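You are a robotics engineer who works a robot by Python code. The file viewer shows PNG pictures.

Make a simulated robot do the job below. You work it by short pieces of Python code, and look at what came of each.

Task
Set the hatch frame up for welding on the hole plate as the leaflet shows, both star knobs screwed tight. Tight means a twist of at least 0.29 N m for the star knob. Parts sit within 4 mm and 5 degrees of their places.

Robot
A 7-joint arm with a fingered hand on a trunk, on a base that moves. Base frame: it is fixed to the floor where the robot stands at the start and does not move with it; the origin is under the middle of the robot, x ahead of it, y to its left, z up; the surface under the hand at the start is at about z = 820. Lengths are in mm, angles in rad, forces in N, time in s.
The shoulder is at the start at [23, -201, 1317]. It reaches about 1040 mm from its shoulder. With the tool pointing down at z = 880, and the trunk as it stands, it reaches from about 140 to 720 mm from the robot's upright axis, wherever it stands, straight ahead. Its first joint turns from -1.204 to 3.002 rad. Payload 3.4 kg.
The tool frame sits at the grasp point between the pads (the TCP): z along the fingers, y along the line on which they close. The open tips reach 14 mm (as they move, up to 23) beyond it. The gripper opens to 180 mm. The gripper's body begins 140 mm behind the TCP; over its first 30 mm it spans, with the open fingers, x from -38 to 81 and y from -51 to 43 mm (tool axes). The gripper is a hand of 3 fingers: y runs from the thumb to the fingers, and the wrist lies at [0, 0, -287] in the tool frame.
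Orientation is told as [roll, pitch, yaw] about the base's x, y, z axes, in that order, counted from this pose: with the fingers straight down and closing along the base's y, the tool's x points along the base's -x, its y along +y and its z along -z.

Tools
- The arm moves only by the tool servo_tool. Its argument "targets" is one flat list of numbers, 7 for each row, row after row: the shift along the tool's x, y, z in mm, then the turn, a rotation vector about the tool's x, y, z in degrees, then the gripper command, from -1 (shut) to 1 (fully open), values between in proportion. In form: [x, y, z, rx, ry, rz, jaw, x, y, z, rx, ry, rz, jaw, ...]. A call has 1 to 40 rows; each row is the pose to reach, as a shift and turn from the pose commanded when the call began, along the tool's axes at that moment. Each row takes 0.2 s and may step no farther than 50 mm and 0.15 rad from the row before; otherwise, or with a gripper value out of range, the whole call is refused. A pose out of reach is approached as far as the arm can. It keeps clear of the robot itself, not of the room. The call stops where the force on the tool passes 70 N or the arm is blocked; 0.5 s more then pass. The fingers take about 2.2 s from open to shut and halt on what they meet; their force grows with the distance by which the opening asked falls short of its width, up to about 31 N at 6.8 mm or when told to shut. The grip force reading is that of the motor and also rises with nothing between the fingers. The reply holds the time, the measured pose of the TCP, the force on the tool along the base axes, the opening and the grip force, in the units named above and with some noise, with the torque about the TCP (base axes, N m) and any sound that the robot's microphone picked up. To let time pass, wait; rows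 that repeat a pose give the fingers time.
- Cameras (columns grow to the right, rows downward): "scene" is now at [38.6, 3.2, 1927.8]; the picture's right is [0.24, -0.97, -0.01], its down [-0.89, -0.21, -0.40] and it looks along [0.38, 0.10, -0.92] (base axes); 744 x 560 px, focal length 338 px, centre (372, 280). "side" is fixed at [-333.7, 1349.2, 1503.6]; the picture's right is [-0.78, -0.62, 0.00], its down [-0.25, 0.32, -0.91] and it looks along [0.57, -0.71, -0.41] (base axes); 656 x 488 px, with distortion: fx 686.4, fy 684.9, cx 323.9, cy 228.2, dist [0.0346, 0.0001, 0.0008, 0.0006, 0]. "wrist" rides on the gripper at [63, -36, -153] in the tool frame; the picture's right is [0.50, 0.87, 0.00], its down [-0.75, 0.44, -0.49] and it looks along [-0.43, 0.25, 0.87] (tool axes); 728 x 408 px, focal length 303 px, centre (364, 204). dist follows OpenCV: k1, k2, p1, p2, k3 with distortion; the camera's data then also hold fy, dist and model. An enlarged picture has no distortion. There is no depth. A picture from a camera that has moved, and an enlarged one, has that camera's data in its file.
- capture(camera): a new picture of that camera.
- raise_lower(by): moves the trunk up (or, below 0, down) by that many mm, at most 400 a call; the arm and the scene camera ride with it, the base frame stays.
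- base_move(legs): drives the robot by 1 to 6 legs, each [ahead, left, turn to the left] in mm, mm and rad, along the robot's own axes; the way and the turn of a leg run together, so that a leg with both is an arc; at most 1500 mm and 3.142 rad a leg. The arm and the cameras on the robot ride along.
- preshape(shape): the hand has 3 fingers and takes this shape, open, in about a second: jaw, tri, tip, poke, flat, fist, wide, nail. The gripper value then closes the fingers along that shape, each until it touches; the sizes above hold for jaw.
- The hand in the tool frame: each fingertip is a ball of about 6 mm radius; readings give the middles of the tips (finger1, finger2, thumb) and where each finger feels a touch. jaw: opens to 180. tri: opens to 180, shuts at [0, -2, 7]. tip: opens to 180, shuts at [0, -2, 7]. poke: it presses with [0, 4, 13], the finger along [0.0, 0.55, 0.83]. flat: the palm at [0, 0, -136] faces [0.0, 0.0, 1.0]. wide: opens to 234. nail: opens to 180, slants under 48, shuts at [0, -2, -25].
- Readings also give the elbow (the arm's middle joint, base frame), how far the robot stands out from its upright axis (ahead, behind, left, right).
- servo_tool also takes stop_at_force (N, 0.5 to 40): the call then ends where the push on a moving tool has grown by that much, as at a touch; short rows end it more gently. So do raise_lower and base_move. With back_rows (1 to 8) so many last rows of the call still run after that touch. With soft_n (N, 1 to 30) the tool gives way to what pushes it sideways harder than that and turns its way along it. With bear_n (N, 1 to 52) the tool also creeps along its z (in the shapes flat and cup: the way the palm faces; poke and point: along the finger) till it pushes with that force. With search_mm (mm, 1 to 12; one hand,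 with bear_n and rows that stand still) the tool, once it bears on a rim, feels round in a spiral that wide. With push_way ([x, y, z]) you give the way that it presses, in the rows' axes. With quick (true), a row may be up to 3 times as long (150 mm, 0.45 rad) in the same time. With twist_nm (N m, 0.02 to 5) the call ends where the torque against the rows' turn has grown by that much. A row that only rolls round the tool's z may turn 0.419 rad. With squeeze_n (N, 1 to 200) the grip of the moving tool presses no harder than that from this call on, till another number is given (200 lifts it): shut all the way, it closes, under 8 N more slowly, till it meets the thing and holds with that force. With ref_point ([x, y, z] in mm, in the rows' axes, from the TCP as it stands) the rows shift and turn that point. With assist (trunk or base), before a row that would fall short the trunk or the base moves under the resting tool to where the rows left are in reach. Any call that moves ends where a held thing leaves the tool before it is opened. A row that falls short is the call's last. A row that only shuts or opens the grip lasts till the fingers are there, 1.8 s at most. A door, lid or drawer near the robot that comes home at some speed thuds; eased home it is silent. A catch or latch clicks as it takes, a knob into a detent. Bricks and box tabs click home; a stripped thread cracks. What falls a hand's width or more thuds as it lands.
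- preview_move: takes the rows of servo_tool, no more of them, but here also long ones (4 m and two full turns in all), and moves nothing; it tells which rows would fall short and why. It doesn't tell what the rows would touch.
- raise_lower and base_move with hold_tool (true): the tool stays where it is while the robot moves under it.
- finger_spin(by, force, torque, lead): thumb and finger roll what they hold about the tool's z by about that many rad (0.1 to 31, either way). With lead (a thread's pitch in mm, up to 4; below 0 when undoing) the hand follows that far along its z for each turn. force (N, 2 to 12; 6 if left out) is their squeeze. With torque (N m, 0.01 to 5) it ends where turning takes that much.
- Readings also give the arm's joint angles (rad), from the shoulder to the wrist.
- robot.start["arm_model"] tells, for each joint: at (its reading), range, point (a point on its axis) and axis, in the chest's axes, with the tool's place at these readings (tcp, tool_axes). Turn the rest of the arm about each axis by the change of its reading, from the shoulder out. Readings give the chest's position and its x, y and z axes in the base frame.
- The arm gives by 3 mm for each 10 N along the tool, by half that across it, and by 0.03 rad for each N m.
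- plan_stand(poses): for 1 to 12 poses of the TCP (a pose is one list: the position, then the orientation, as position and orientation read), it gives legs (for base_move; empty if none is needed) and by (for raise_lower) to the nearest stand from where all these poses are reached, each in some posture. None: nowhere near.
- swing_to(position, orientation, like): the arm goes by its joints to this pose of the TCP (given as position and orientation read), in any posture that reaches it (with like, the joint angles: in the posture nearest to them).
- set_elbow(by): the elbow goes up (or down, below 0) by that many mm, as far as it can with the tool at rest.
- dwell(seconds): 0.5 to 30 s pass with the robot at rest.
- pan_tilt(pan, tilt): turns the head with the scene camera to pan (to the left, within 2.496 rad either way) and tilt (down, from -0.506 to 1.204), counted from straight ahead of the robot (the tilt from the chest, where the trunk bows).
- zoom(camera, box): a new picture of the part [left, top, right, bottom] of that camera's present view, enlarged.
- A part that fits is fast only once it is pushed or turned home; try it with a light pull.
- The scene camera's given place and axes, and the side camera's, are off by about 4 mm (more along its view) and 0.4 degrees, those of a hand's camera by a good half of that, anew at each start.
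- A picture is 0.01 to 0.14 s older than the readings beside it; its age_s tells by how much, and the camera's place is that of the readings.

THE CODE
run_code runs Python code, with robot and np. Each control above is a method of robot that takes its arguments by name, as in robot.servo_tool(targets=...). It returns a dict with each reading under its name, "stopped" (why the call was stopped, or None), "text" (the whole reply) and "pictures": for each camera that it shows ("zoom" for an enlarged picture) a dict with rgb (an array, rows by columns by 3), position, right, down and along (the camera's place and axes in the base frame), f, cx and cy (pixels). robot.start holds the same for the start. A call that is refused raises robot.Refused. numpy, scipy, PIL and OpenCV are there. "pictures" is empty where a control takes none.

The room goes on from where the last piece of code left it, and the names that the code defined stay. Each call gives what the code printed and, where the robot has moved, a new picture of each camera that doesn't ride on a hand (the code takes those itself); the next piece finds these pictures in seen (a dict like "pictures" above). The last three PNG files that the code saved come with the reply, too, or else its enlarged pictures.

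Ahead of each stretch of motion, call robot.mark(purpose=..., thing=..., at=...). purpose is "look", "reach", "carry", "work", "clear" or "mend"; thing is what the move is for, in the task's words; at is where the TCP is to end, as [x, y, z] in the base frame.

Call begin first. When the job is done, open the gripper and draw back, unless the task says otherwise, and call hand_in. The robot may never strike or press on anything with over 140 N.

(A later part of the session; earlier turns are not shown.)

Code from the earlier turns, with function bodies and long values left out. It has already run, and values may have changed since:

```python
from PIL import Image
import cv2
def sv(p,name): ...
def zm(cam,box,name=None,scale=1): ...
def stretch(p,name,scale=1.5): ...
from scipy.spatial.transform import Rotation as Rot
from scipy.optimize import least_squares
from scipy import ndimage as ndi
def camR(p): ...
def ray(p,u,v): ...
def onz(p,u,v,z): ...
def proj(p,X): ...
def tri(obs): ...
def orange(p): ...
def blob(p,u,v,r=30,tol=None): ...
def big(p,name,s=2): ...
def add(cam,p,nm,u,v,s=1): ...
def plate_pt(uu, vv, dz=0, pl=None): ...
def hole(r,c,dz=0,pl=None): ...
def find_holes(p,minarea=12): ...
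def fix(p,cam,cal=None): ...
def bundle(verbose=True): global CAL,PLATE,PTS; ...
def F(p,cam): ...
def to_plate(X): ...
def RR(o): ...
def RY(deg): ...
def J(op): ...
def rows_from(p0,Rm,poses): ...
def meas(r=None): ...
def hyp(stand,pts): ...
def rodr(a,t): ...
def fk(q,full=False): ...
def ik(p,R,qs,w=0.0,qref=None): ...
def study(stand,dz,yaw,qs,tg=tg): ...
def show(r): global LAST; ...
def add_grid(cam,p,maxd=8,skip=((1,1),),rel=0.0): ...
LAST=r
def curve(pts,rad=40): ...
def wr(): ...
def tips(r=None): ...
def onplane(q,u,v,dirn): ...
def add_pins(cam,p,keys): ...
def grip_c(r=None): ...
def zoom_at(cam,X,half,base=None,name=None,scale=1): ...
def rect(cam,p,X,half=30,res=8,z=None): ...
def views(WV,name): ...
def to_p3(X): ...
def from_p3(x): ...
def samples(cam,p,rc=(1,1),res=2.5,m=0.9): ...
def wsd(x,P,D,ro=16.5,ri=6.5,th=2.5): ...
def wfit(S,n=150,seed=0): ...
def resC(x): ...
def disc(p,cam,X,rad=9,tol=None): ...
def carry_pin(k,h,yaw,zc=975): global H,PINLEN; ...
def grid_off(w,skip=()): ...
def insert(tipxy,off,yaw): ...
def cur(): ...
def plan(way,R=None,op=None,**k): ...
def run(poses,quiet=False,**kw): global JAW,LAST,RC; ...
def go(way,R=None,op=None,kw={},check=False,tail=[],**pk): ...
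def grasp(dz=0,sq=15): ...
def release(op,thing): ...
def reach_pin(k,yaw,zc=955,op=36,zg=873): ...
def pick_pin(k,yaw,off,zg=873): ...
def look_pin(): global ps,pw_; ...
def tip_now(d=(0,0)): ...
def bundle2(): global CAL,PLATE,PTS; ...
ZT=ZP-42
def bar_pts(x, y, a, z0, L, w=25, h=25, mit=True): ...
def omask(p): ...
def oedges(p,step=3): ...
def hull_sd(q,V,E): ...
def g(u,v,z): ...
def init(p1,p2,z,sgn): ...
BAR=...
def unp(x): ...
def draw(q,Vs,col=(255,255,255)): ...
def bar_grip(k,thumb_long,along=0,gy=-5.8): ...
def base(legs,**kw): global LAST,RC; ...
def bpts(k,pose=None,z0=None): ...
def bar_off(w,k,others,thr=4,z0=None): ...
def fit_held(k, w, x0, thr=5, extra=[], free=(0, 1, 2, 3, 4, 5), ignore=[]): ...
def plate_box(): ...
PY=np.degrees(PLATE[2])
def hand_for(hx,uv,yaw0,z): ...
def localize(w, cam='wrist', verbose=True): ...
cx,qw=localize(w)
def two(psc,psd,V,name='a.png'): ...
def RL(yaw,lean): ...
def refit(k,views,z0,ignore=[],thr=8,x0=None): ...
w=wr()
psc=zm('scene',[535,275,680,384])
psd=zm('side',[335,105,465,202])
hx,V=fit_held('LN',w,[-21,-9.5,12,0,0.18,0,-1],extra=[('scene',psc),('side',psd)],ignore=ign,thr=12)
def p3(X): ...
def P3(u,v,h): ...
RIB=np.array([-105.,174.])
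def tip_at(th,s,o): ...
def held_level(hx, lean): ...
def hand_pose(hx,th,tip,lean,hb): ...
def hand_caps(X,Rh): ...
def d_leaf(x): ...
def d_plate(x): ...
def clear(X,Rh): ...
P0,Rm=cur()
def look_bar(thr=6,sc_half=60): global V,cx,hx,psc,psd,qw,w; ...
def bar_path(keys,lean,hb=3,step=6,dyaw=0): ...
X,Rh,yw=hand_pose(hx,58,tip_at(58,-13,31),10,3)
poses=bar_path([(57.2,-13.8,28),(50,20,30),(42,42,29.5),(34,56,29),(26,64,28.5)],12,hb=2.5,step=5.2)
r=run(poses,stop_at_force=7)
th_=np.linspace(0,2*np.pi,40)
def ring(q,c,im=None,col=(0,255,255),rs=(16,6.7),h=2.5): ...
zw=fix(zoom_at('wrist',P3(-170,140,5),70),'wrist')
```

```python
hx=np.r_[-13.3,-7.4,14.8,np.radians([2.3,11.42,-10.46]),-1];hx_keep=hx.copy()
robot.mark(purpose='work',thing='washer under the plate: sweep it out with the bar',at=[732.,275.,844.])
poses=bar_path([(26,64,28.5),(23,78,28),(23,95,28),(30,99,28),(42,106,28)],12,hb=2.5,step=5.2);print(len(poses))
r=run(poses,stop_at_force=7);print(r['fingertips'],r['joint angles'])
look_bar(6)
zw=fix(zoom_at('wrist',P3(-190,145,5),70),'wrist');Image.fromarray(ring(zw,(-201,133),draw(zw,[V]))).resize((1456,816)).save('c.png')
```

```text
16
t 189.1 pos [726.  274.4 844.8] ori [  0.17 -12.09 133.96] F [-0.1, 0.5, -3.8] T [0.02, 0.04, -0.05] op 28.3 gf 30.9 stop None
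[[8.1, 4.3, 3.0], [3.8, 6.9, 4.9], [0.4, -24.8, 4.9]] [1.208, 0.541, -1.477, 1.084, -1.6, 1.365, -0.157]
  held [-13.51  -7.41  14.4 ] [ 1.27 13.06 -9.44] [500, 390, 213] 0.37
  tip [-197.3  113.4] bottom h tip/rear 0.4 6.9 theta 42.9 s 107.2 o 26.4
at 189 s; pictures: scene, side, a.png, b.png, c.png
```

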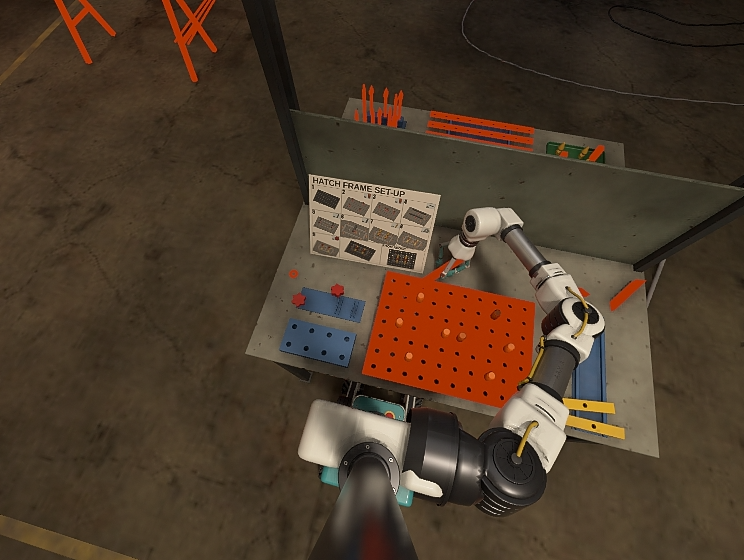

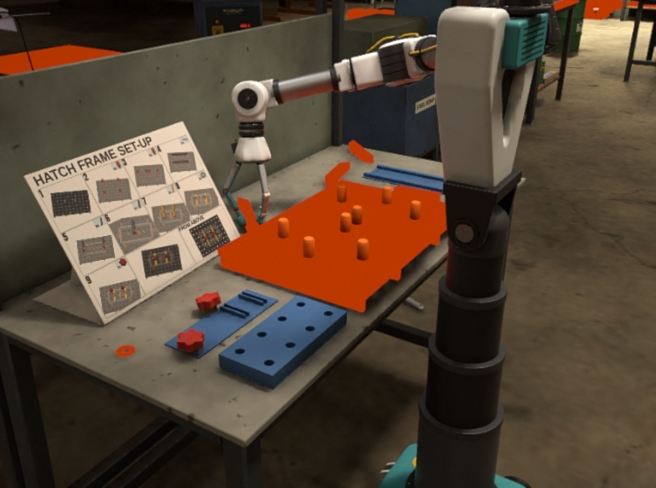

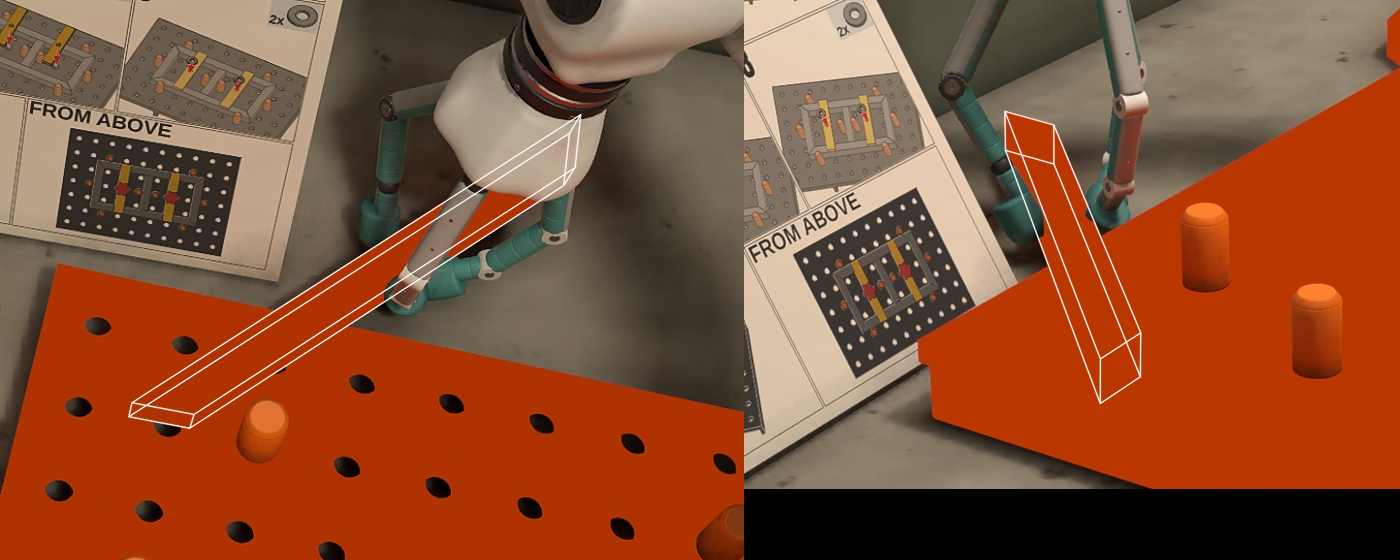

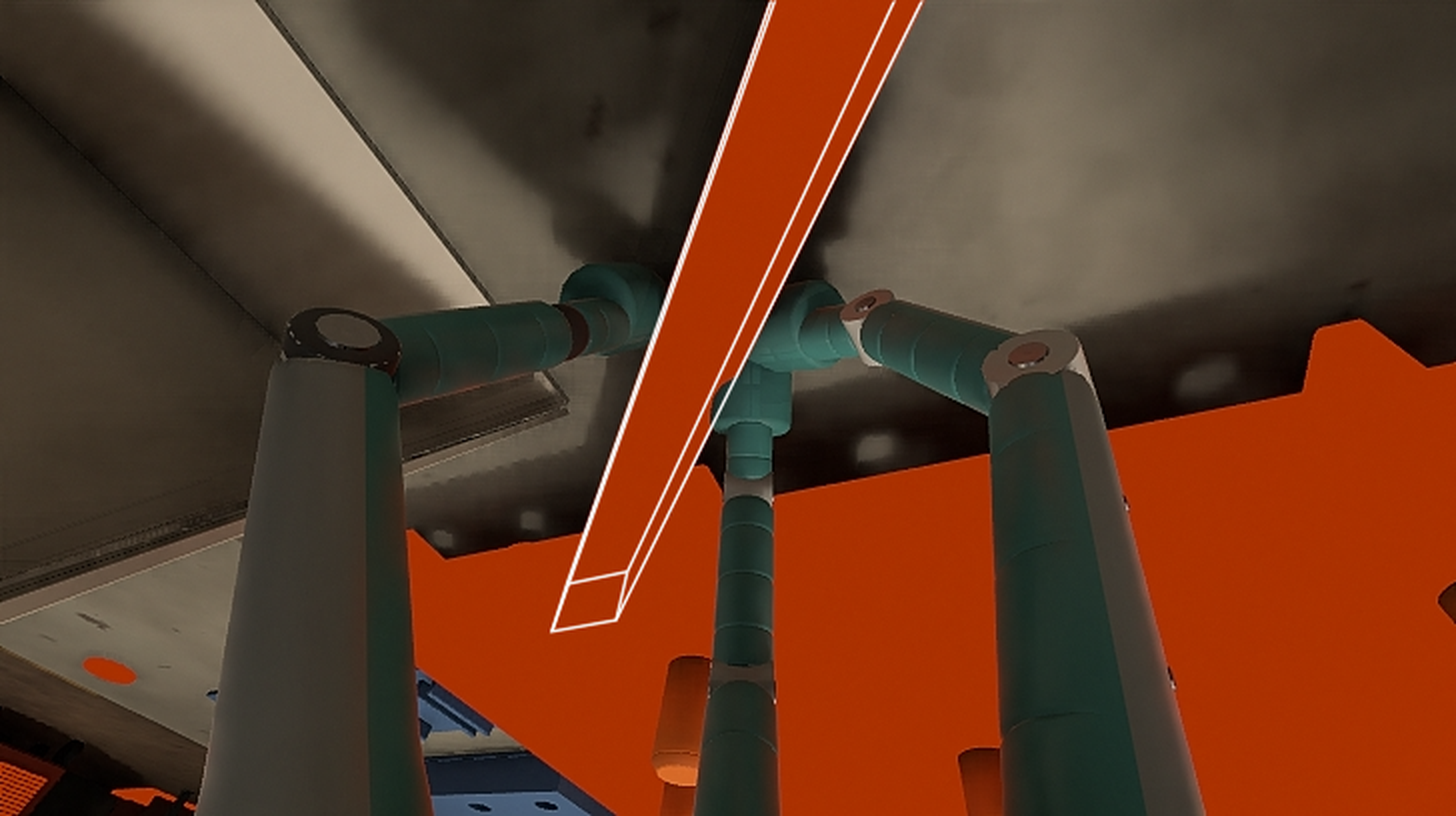

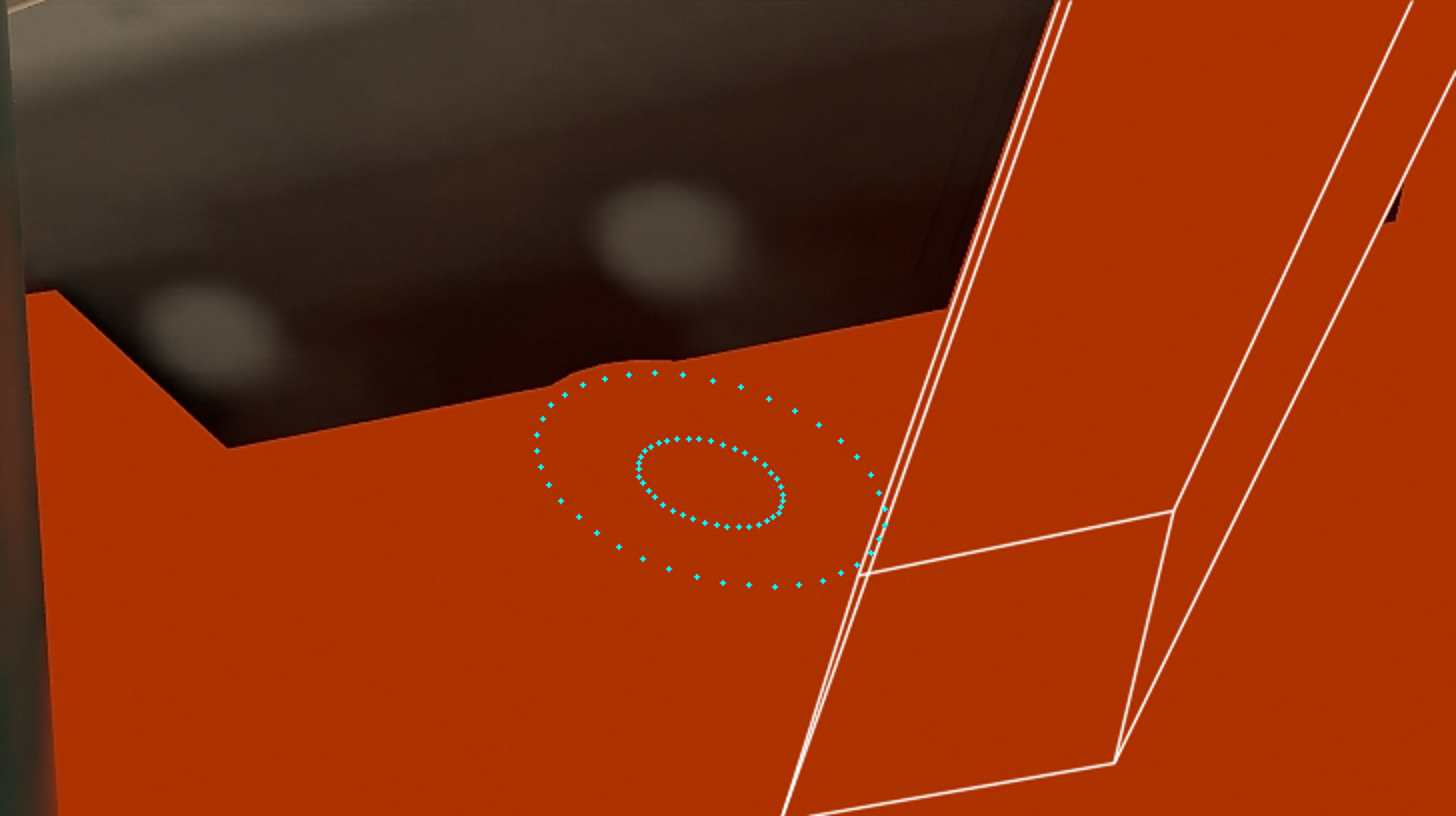

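```python
poses=bar_path([(42.9,107,27),(50,112,29),(55,116,33),(60,120,39),(65,119,44)],12,hb=2.5,step=4.5);print(len(poses),clear(*poses[-1][:2]))
r=run(poses,stop_at_force=6);print(r['fingertips'],r['joint angles'])
look_bar(6)
zw=fix(zoom_at('wrist',P3(-220,180,5),70),'wrist');Image.fromarray(ring(zw,(-228,180),draw(zw,[V]))).resize((1456,816)).save('c.png')
```

```text
16 {'leaf': 51, 'plate': 9, 'wall': 128, 'block': 104, 'j4': np.float64(1.22), 'j7': np.float64(0.27), 'e': 0}
t 192.7 pos [715.8 273.6 845.9] ori [  0.17 -11.86 112.19] F [-0.1, -0.5, -4.2] T [0.0, 0.04, 0.03] op 28.3 gf 30.8 stop None
[[10.2, 4.9, 3.3], [4.3, 6.3, 5.2], [0.4, -24.8, 4.9]] [1.182, 0.618, -1.461, 1.225, -1.634, 1.286, 0.281]
  held [-14.07  -7.19  16.91] [  2.26  12.93 -12.33] [561, 493, 172] 0.27
  tip [-228.2  153.8] bottom h tip/rear -1.5 6.7 theta 61.9 s 118.2 o 40.3
at 193 s; pictures: scene, side, a.png, b.png, c.png
```

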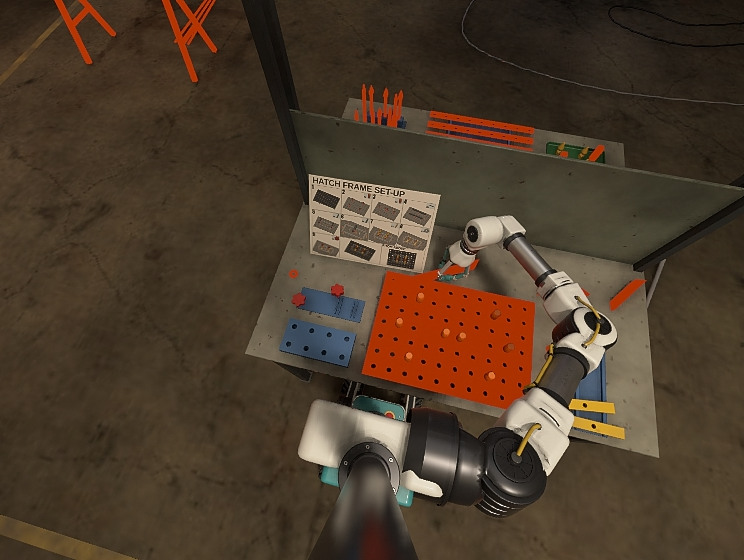

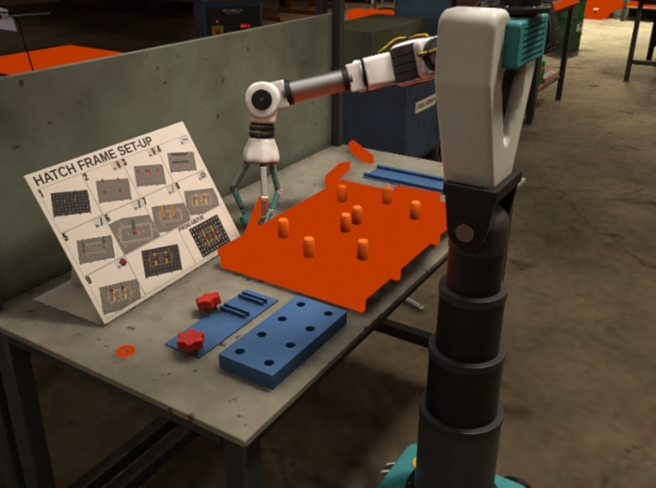

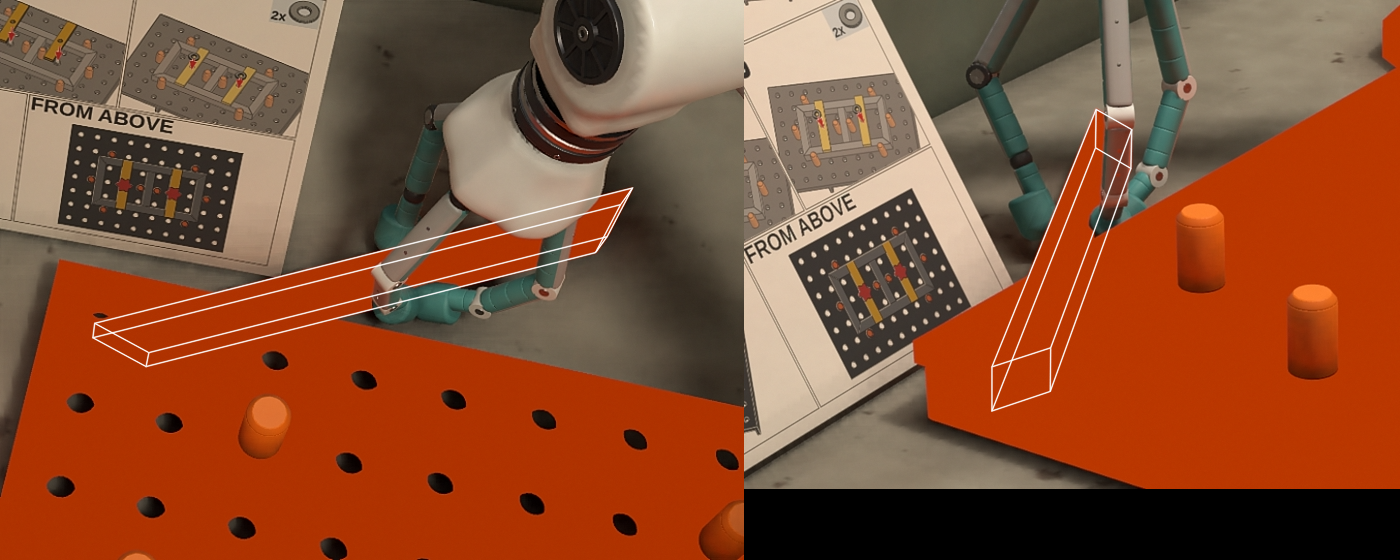

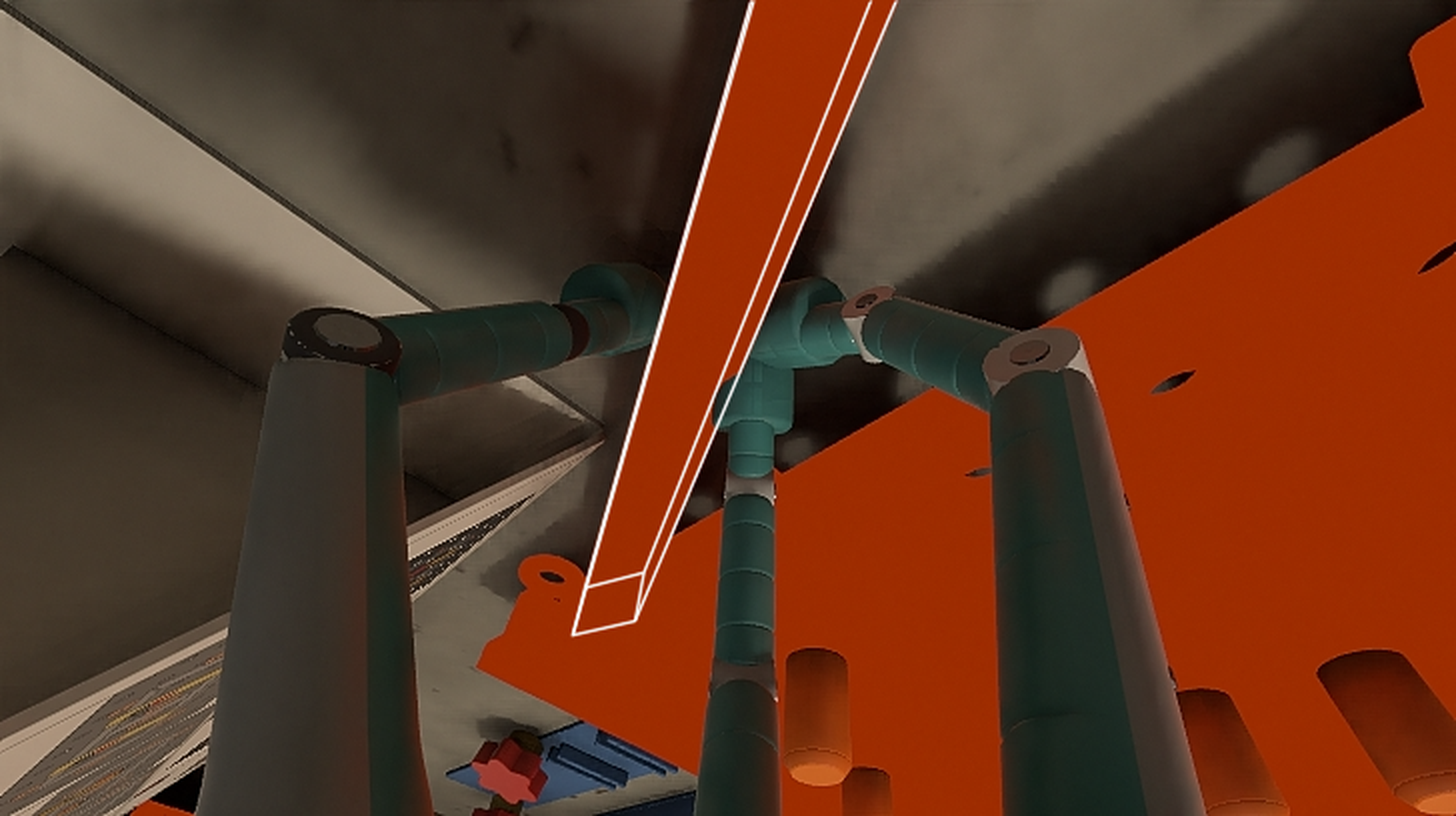

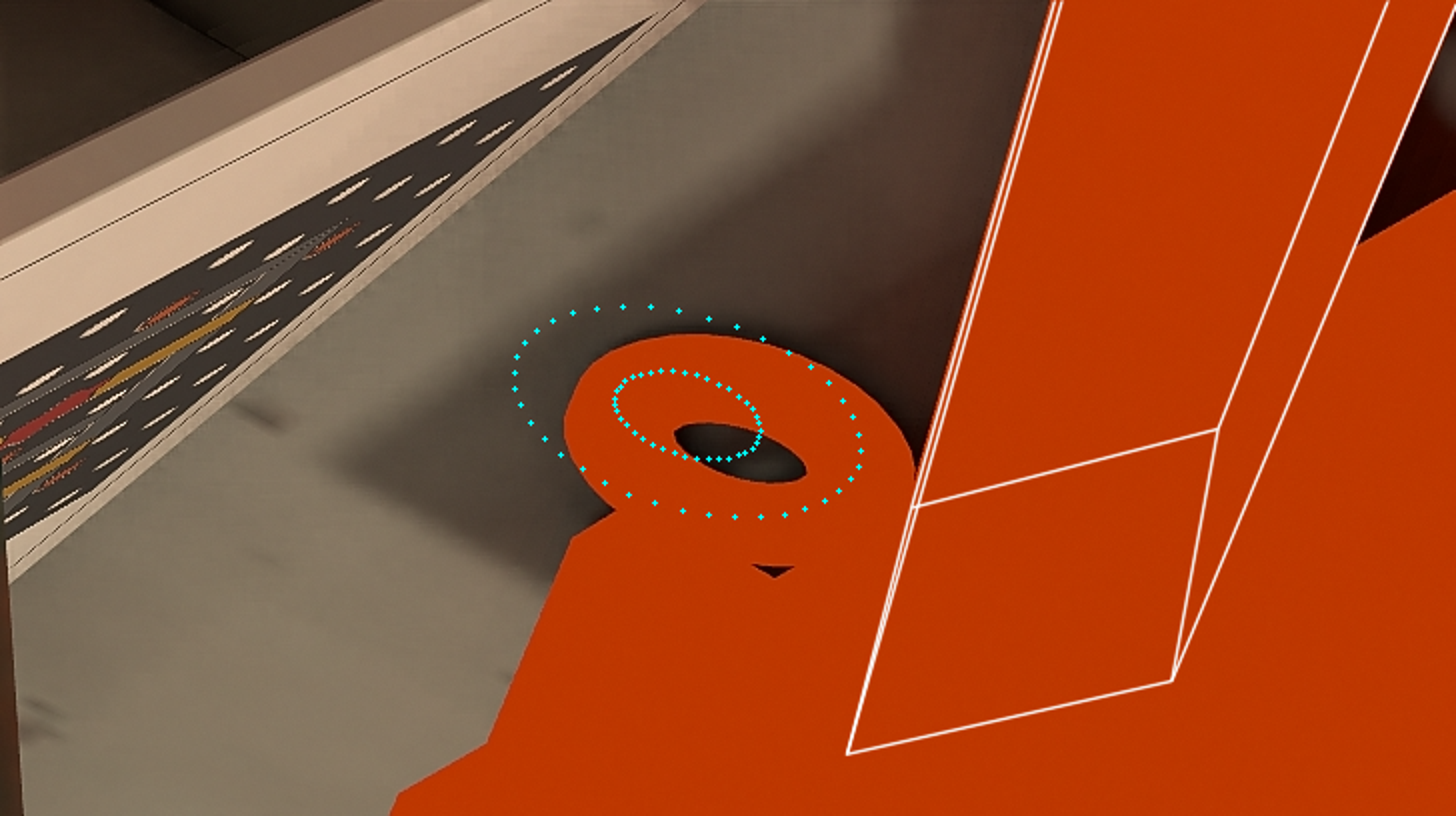

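```python
poses=bar_path([(61.9,118.2,40.3),(66,120,43),(71,122,45)],12,hb=2.5,step=4);print(len(poses),clear(*poses[-1][:2]))
r=run(poses,stop_at_force=5);print(r['fingertips'],r['joint angles'])
look_bar(6)
def fit_ring(q,c0,h=2.5,thr=12,ro=16,ri=6.6,hb=0.0,excl=None):
    E=oedges(q,1);a=q['rgb'].astype(int);gr=ndi.binary_dilation((a[...,1]>a[...,0]+8),iterations=4);E=E[~gr[E[:,1].astype(int),E[:,0].astype(int)]]
    def sd(x,E):
        cs=lambda r,hh:np.c_[x[0]+r*np.cos(th_),x[1]+r*np.sin(th_),np.full(40,ZT+hh)]
        o=hull_sd(q,np.r_[cs(ro,h),cs(ro,hb)],E);i=np.maximum(hull_sd(q,cs(ri,h),E),hull_sd(q,cs(ri,hb),E))
        return np.maximum(o,-i)
    x=np.array(c0[:2],float)
    for t in (thr*2,thr,thr/2,3):
        Es=E[np.abs(sd(x,E))<t];s=least_squares(lambda x:sd(x,Es),x,loss='cauchy',f_scale=t/4);x=s.x
    print('  washer',x.round(1),to_plate(x).round(1),len(Es),np.abs(s.fun).mean().round(2));return x
zw=fix(zoom_at('wrist',P3(-230,190,5),70),'wrist');xw2=fit_ring(zw,P3(-236,192,0))
Image.fromarray(ring(zw,to_plate(xw2),draw(zw,[V]))).resize((1456,816)).save('c.png')
```

```text
7 {'leaf': 56, 'plate': 7, 'wall': 147, 'block': 115, 'j4': np.float64(1.28), 'j7': np.float64(0.46), 'e': 0}
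t 194.9 pos [711.1 272.5 846.2] ori [ -0.06 -11.92 103.13] F [-0.5, 0.4, -4.5] T [0.03, 0.04, 0.02] op 28.3 gf 31.1 stop None
[[11.4, 4.9, 3.3], [4.5, 6.3, 4.2], [0.4, -24.8, 4.9]] [1.185, 0.654, -1.482, 1.288, -1.648, 1.239, 0.473]
  held [-13.44  -5.61  14.36] [  1.73  12.27 -13.45] [609, 618, 200] 0.48
  tip [-233.3  171.7] bottom h tip/rear 3.1 7.5 theta 69.8 s 121.2 o 42.2
  washer [669.8 441.9] [-233.6  189.9] 658 0.6
at 195 s; pictures: scene, side, a.png, b.png, c.png
```

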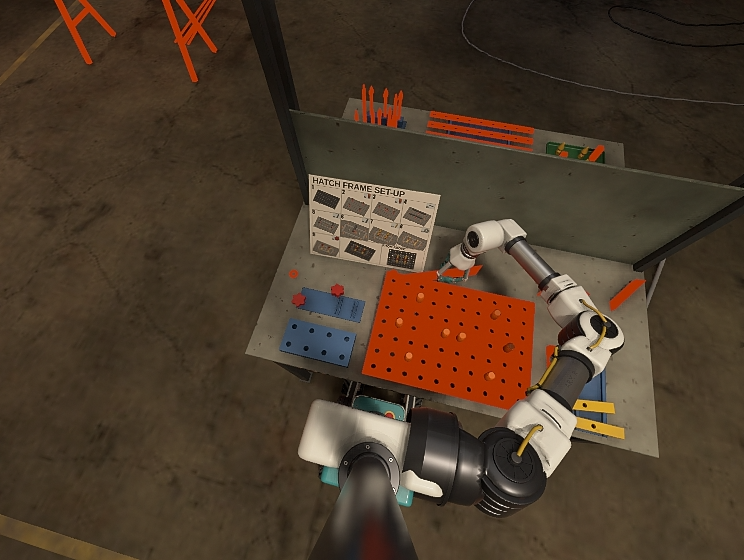

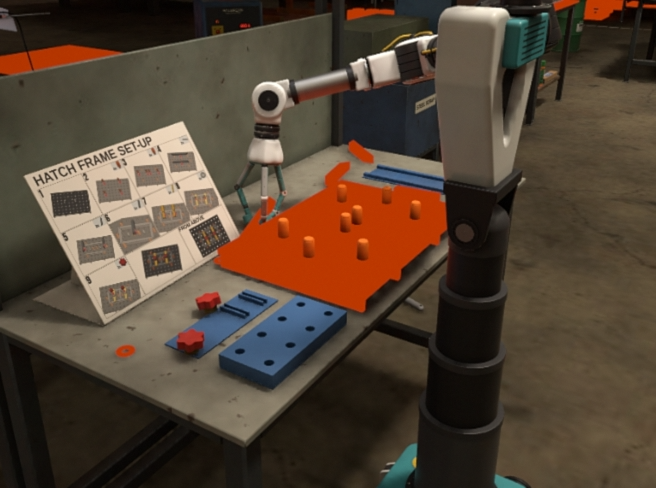

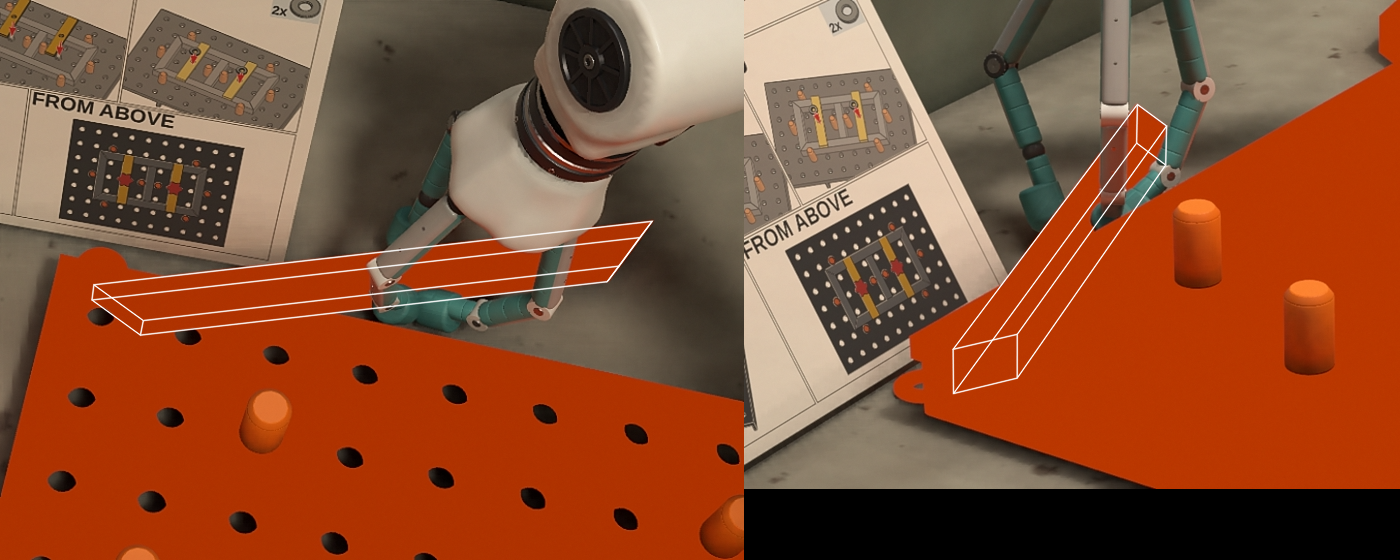

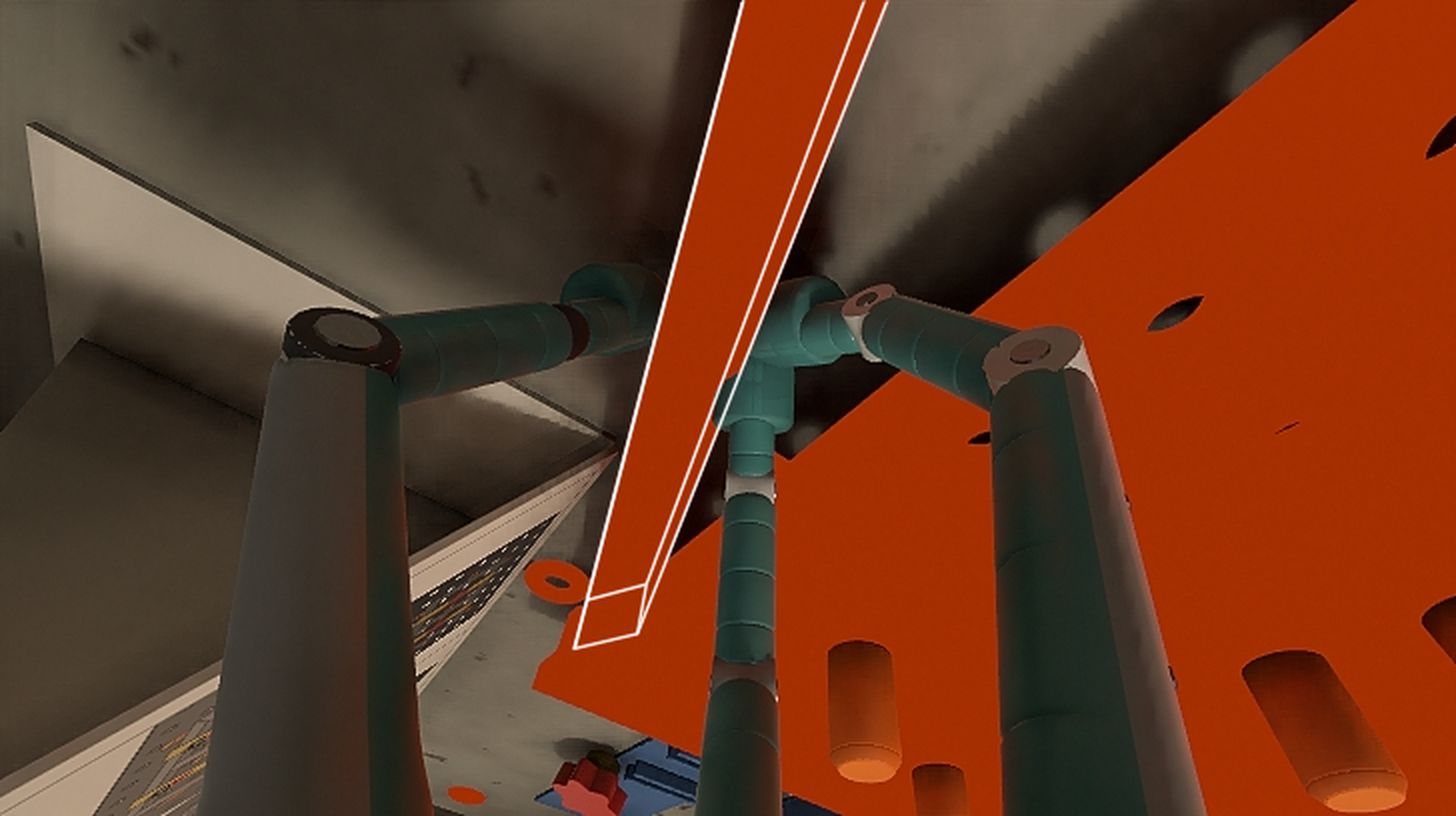

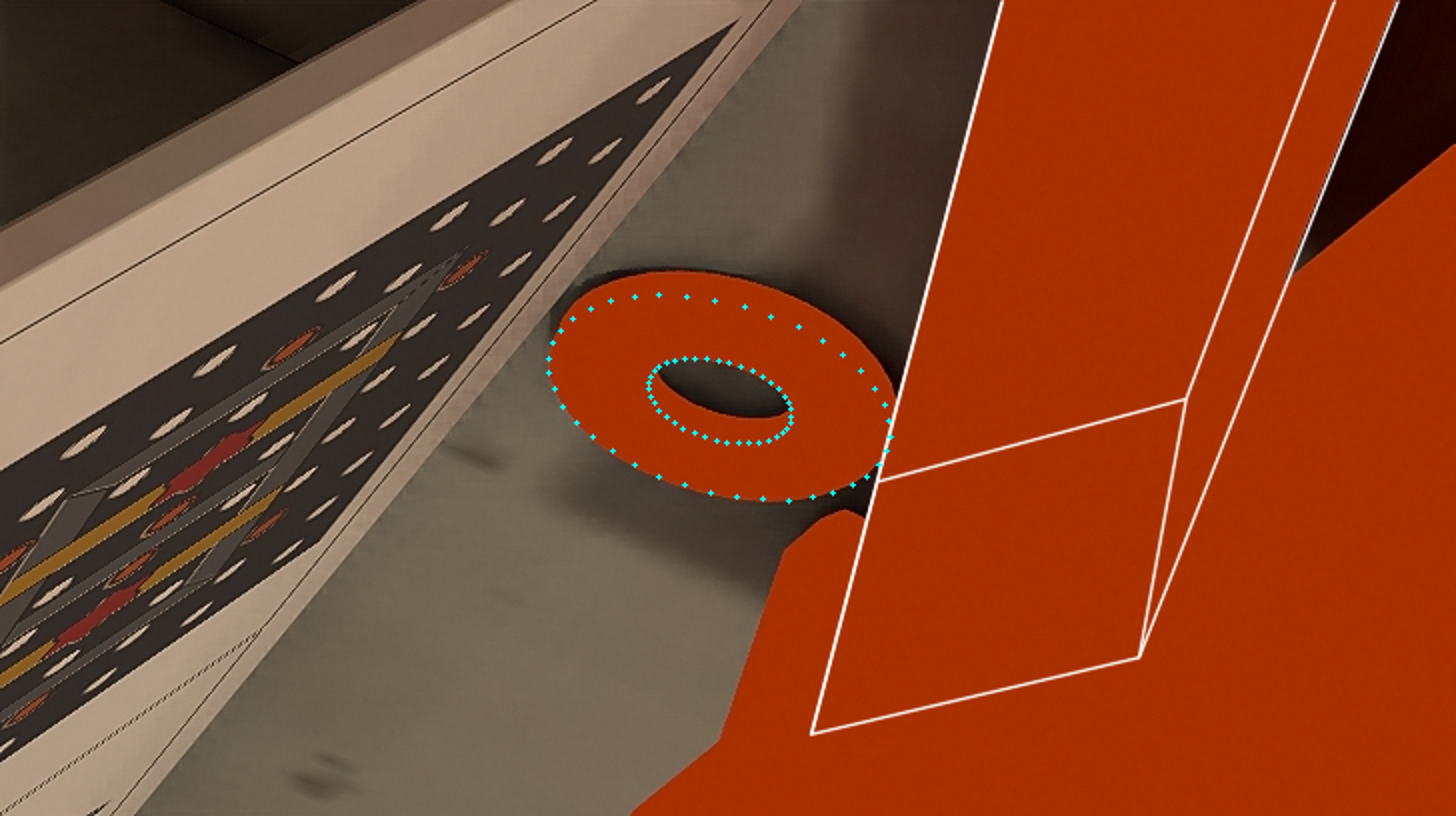

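```python
W2=np.r_[xw2,ZT]
robot.mark(purpose='carry',thing='second long frame bar',at=[783.,137.,842.])
poses=bar_path([(69.8,121.2,42.2),(67,114,39),(66,60,38),(66,-30,38)],12,hb=2.5,step=1.0)
idx=np.unique(np.round((0.5-0.5*np.cos(np.linspace(0,np.pi,15)[1:]))*(len(poses)-1)).astype(int));poses=[poses[i] for i in idx]
poses.append((poses[-1][0]-[0,0,3.5],poses[-1][1],-1.0))
r=run(poses)
P0,Rm=cur();r=run([(P0,Rm,J(56))]);print(r['fingertips'])
w=wr();psc=zoom_at('scene',P0,65)
t0=tip_at(66,-30,38);c0=P3(t0[0]+161.6*np.sin(np.radians(66))+12.4*np.cos(np.radians(66)),t0[1]+161.6*np.cos(np.radians(66))-12.4*np.sin(np.radians(66)),0)
xs=refit('LN',[('scene',psc)],ZT,[plate_box()],thr=14,x0=[c0[0],c0[1],np.radians(PY+24)]);xw=refit('LN',[('wrist',w)],ZT,[plate_box()],x0=xs)
Image.fromarray(draw(fix(w,'wrist'),[bpts('LN',xw,ZT)])).resize((1456,816)).save('b.png');Image.fromarray(draw(fix(psc,'scene'),[bpts('LN',xs,ZT)])).save('a.png')
```

```text
t 198.3 pos [785.8 141.  841.3] ori [  0.06 -12.2  106.74] F [-1.4, -0.1, 0.8] T [-0.03, 0.05, 0.0] op 28.3 gf 30.8 stop None
t 200.6 pos [785.9 140.7 840.8] ori [  0.06 -12.09 106.74] F [0.0, 0.0, -1.1] T [-0.02, 0.02, 0.05] op 56.2 gf 0.0 stop None
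[[30.0, 16.7, 6.5], [-30.2, 17.5, 6.7], [-0.4, -35.4, 7.4]]
  refit [787.33 159.1 ] 29.87 [885] 0.41
  refit [786.18 161.16] 29.83 [752] 0.31
at 201 s; pictures: scene, side, b.png, a.png
```

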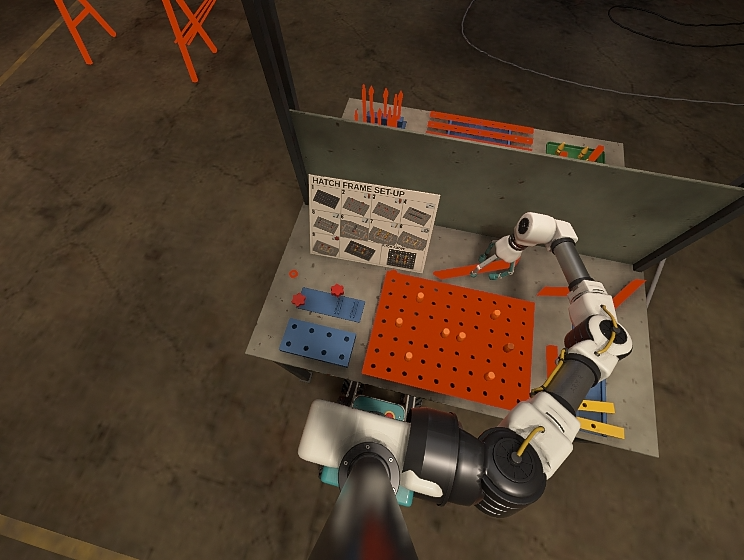

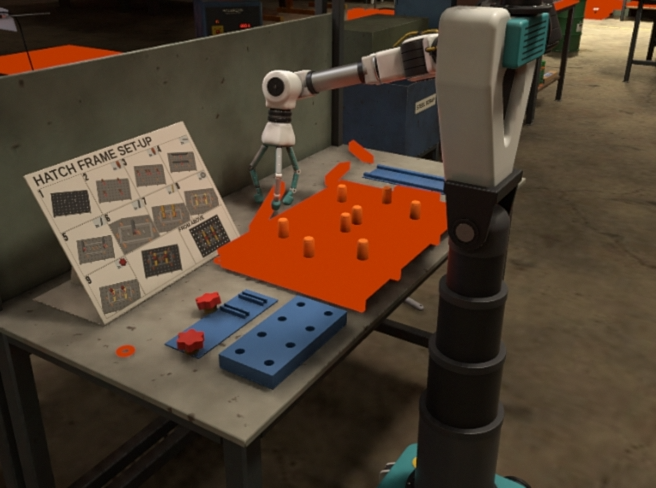

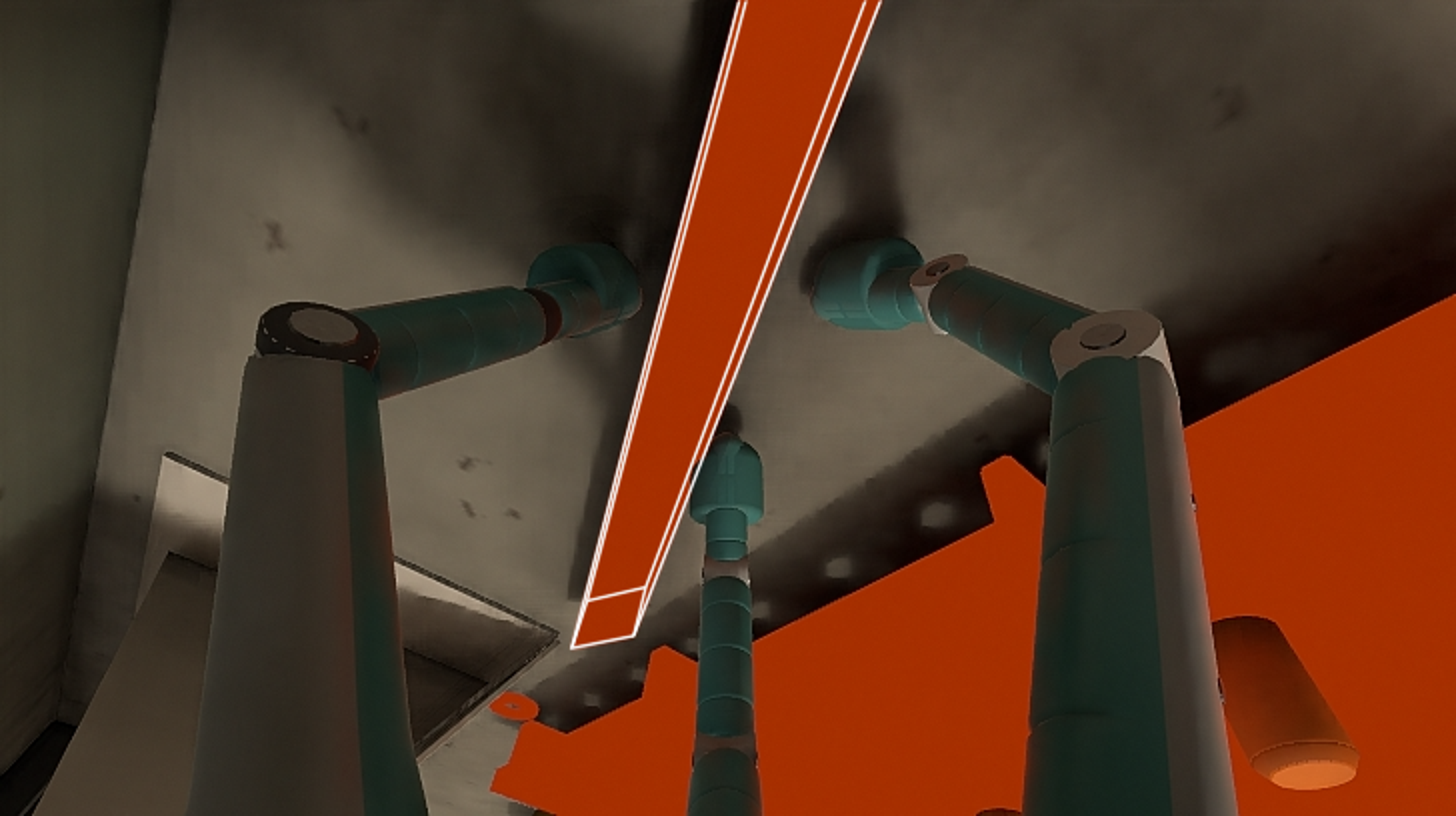

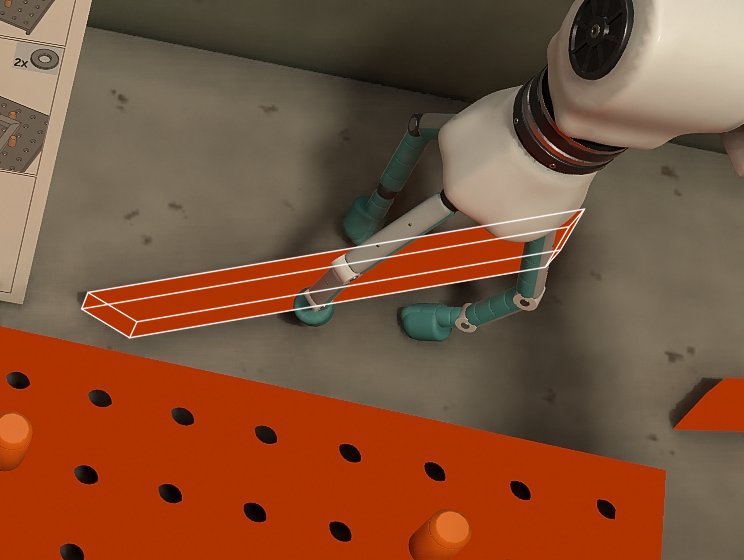

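```python
BAR['LN']=(xs+xw)/2
T,yaw=bar_grip('LN',True,along=0,gy=-7.0)
r=go([[T[0],T[1],839.5]],RY(yaw),vmax=8,acc=4,minrows=4,tail=[-1.0],kw=dict(squeeze_n=200))
print(r['fingertips'],r.get('touch'))
w=wr();P0,Rm=meas();psc=zoom_at('scene',P0,65)
xs=refit('LN',[('scene',psc)],ZT,[plate_box()]);xw=refit('LN',[('wrist',w)],ZT,[plate_box()],x0=xs)
for x_ in (xs,xw): print('in tool',Rm.T@(np.r_[x_[:2],ZT+12.4]-P0),np.degrees(x_[2])+90-np.degrees(LAST['orientation'][2]))
C=plate_pt(0,75.5);robot.mark(purpose='carry',thing='second long frame bar',at=[float(C[0]-8),float(C[1]),881.])
P0,Rm=cur()
r=go([[P0[0],P0[1],900],[P0[0]-25,P0[1]+5,940]],RY(yaw-6),rad=25,vmax=25,acc=7,turn=(0.5,1))
hx=np.r_[0,-9,10,0,0,0,-1];look_bar(8);print(r['fingertips'])
```

```text
t 204.3 pos [781.2 158.2 835.9] ori [  0.     0.   119.98] F [-1.1, 0.0, -0.4] T [0.0, 0.03, 0.03] op 25.4 gf 30.6 stop None
[[2.1, 8.7, 4.6], [-6.1, 9.3, 3.6], [-0.6, -22.1, 5.4]] [[0.9, 6.7, 6.1], [-4.7, 6.6, 4.8], [-0.7, -19.9, 5.2]]
  refit [787.45 161.82] 28.9 [845] 0.41
  refit [788.14 161.26] 28.87 [820] 0.44
in tool [-0.01 -7.22  5.55] -1.0789794405887818
in tool [ 0.82 -7.54  5.55] -1.110714272965751
t 206.6 pos [755.7 161.8 941.1] ori [ -0.06   0.   114.19] F [0.0, -0.1, -4.7] T [-0.03, 0.05, 0.02] op 27.3 gf 31.2 stop None
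  held [ -1.7  -12.21   6.12] [-0.37  0.64  4.98] [683, 1063, 597] 0.37
  tip [-111.8  232.1] bottom h tip/rear 102.8 106.4 theta 76.9 s -6.6 o 58.1
[[1.2, 4.9, 4.2], [-6.8, 4.8, 3.8], [-0.1, -25.8, 6.1]]
at 207 s; pictures: scene, side, a.png, b.png
```

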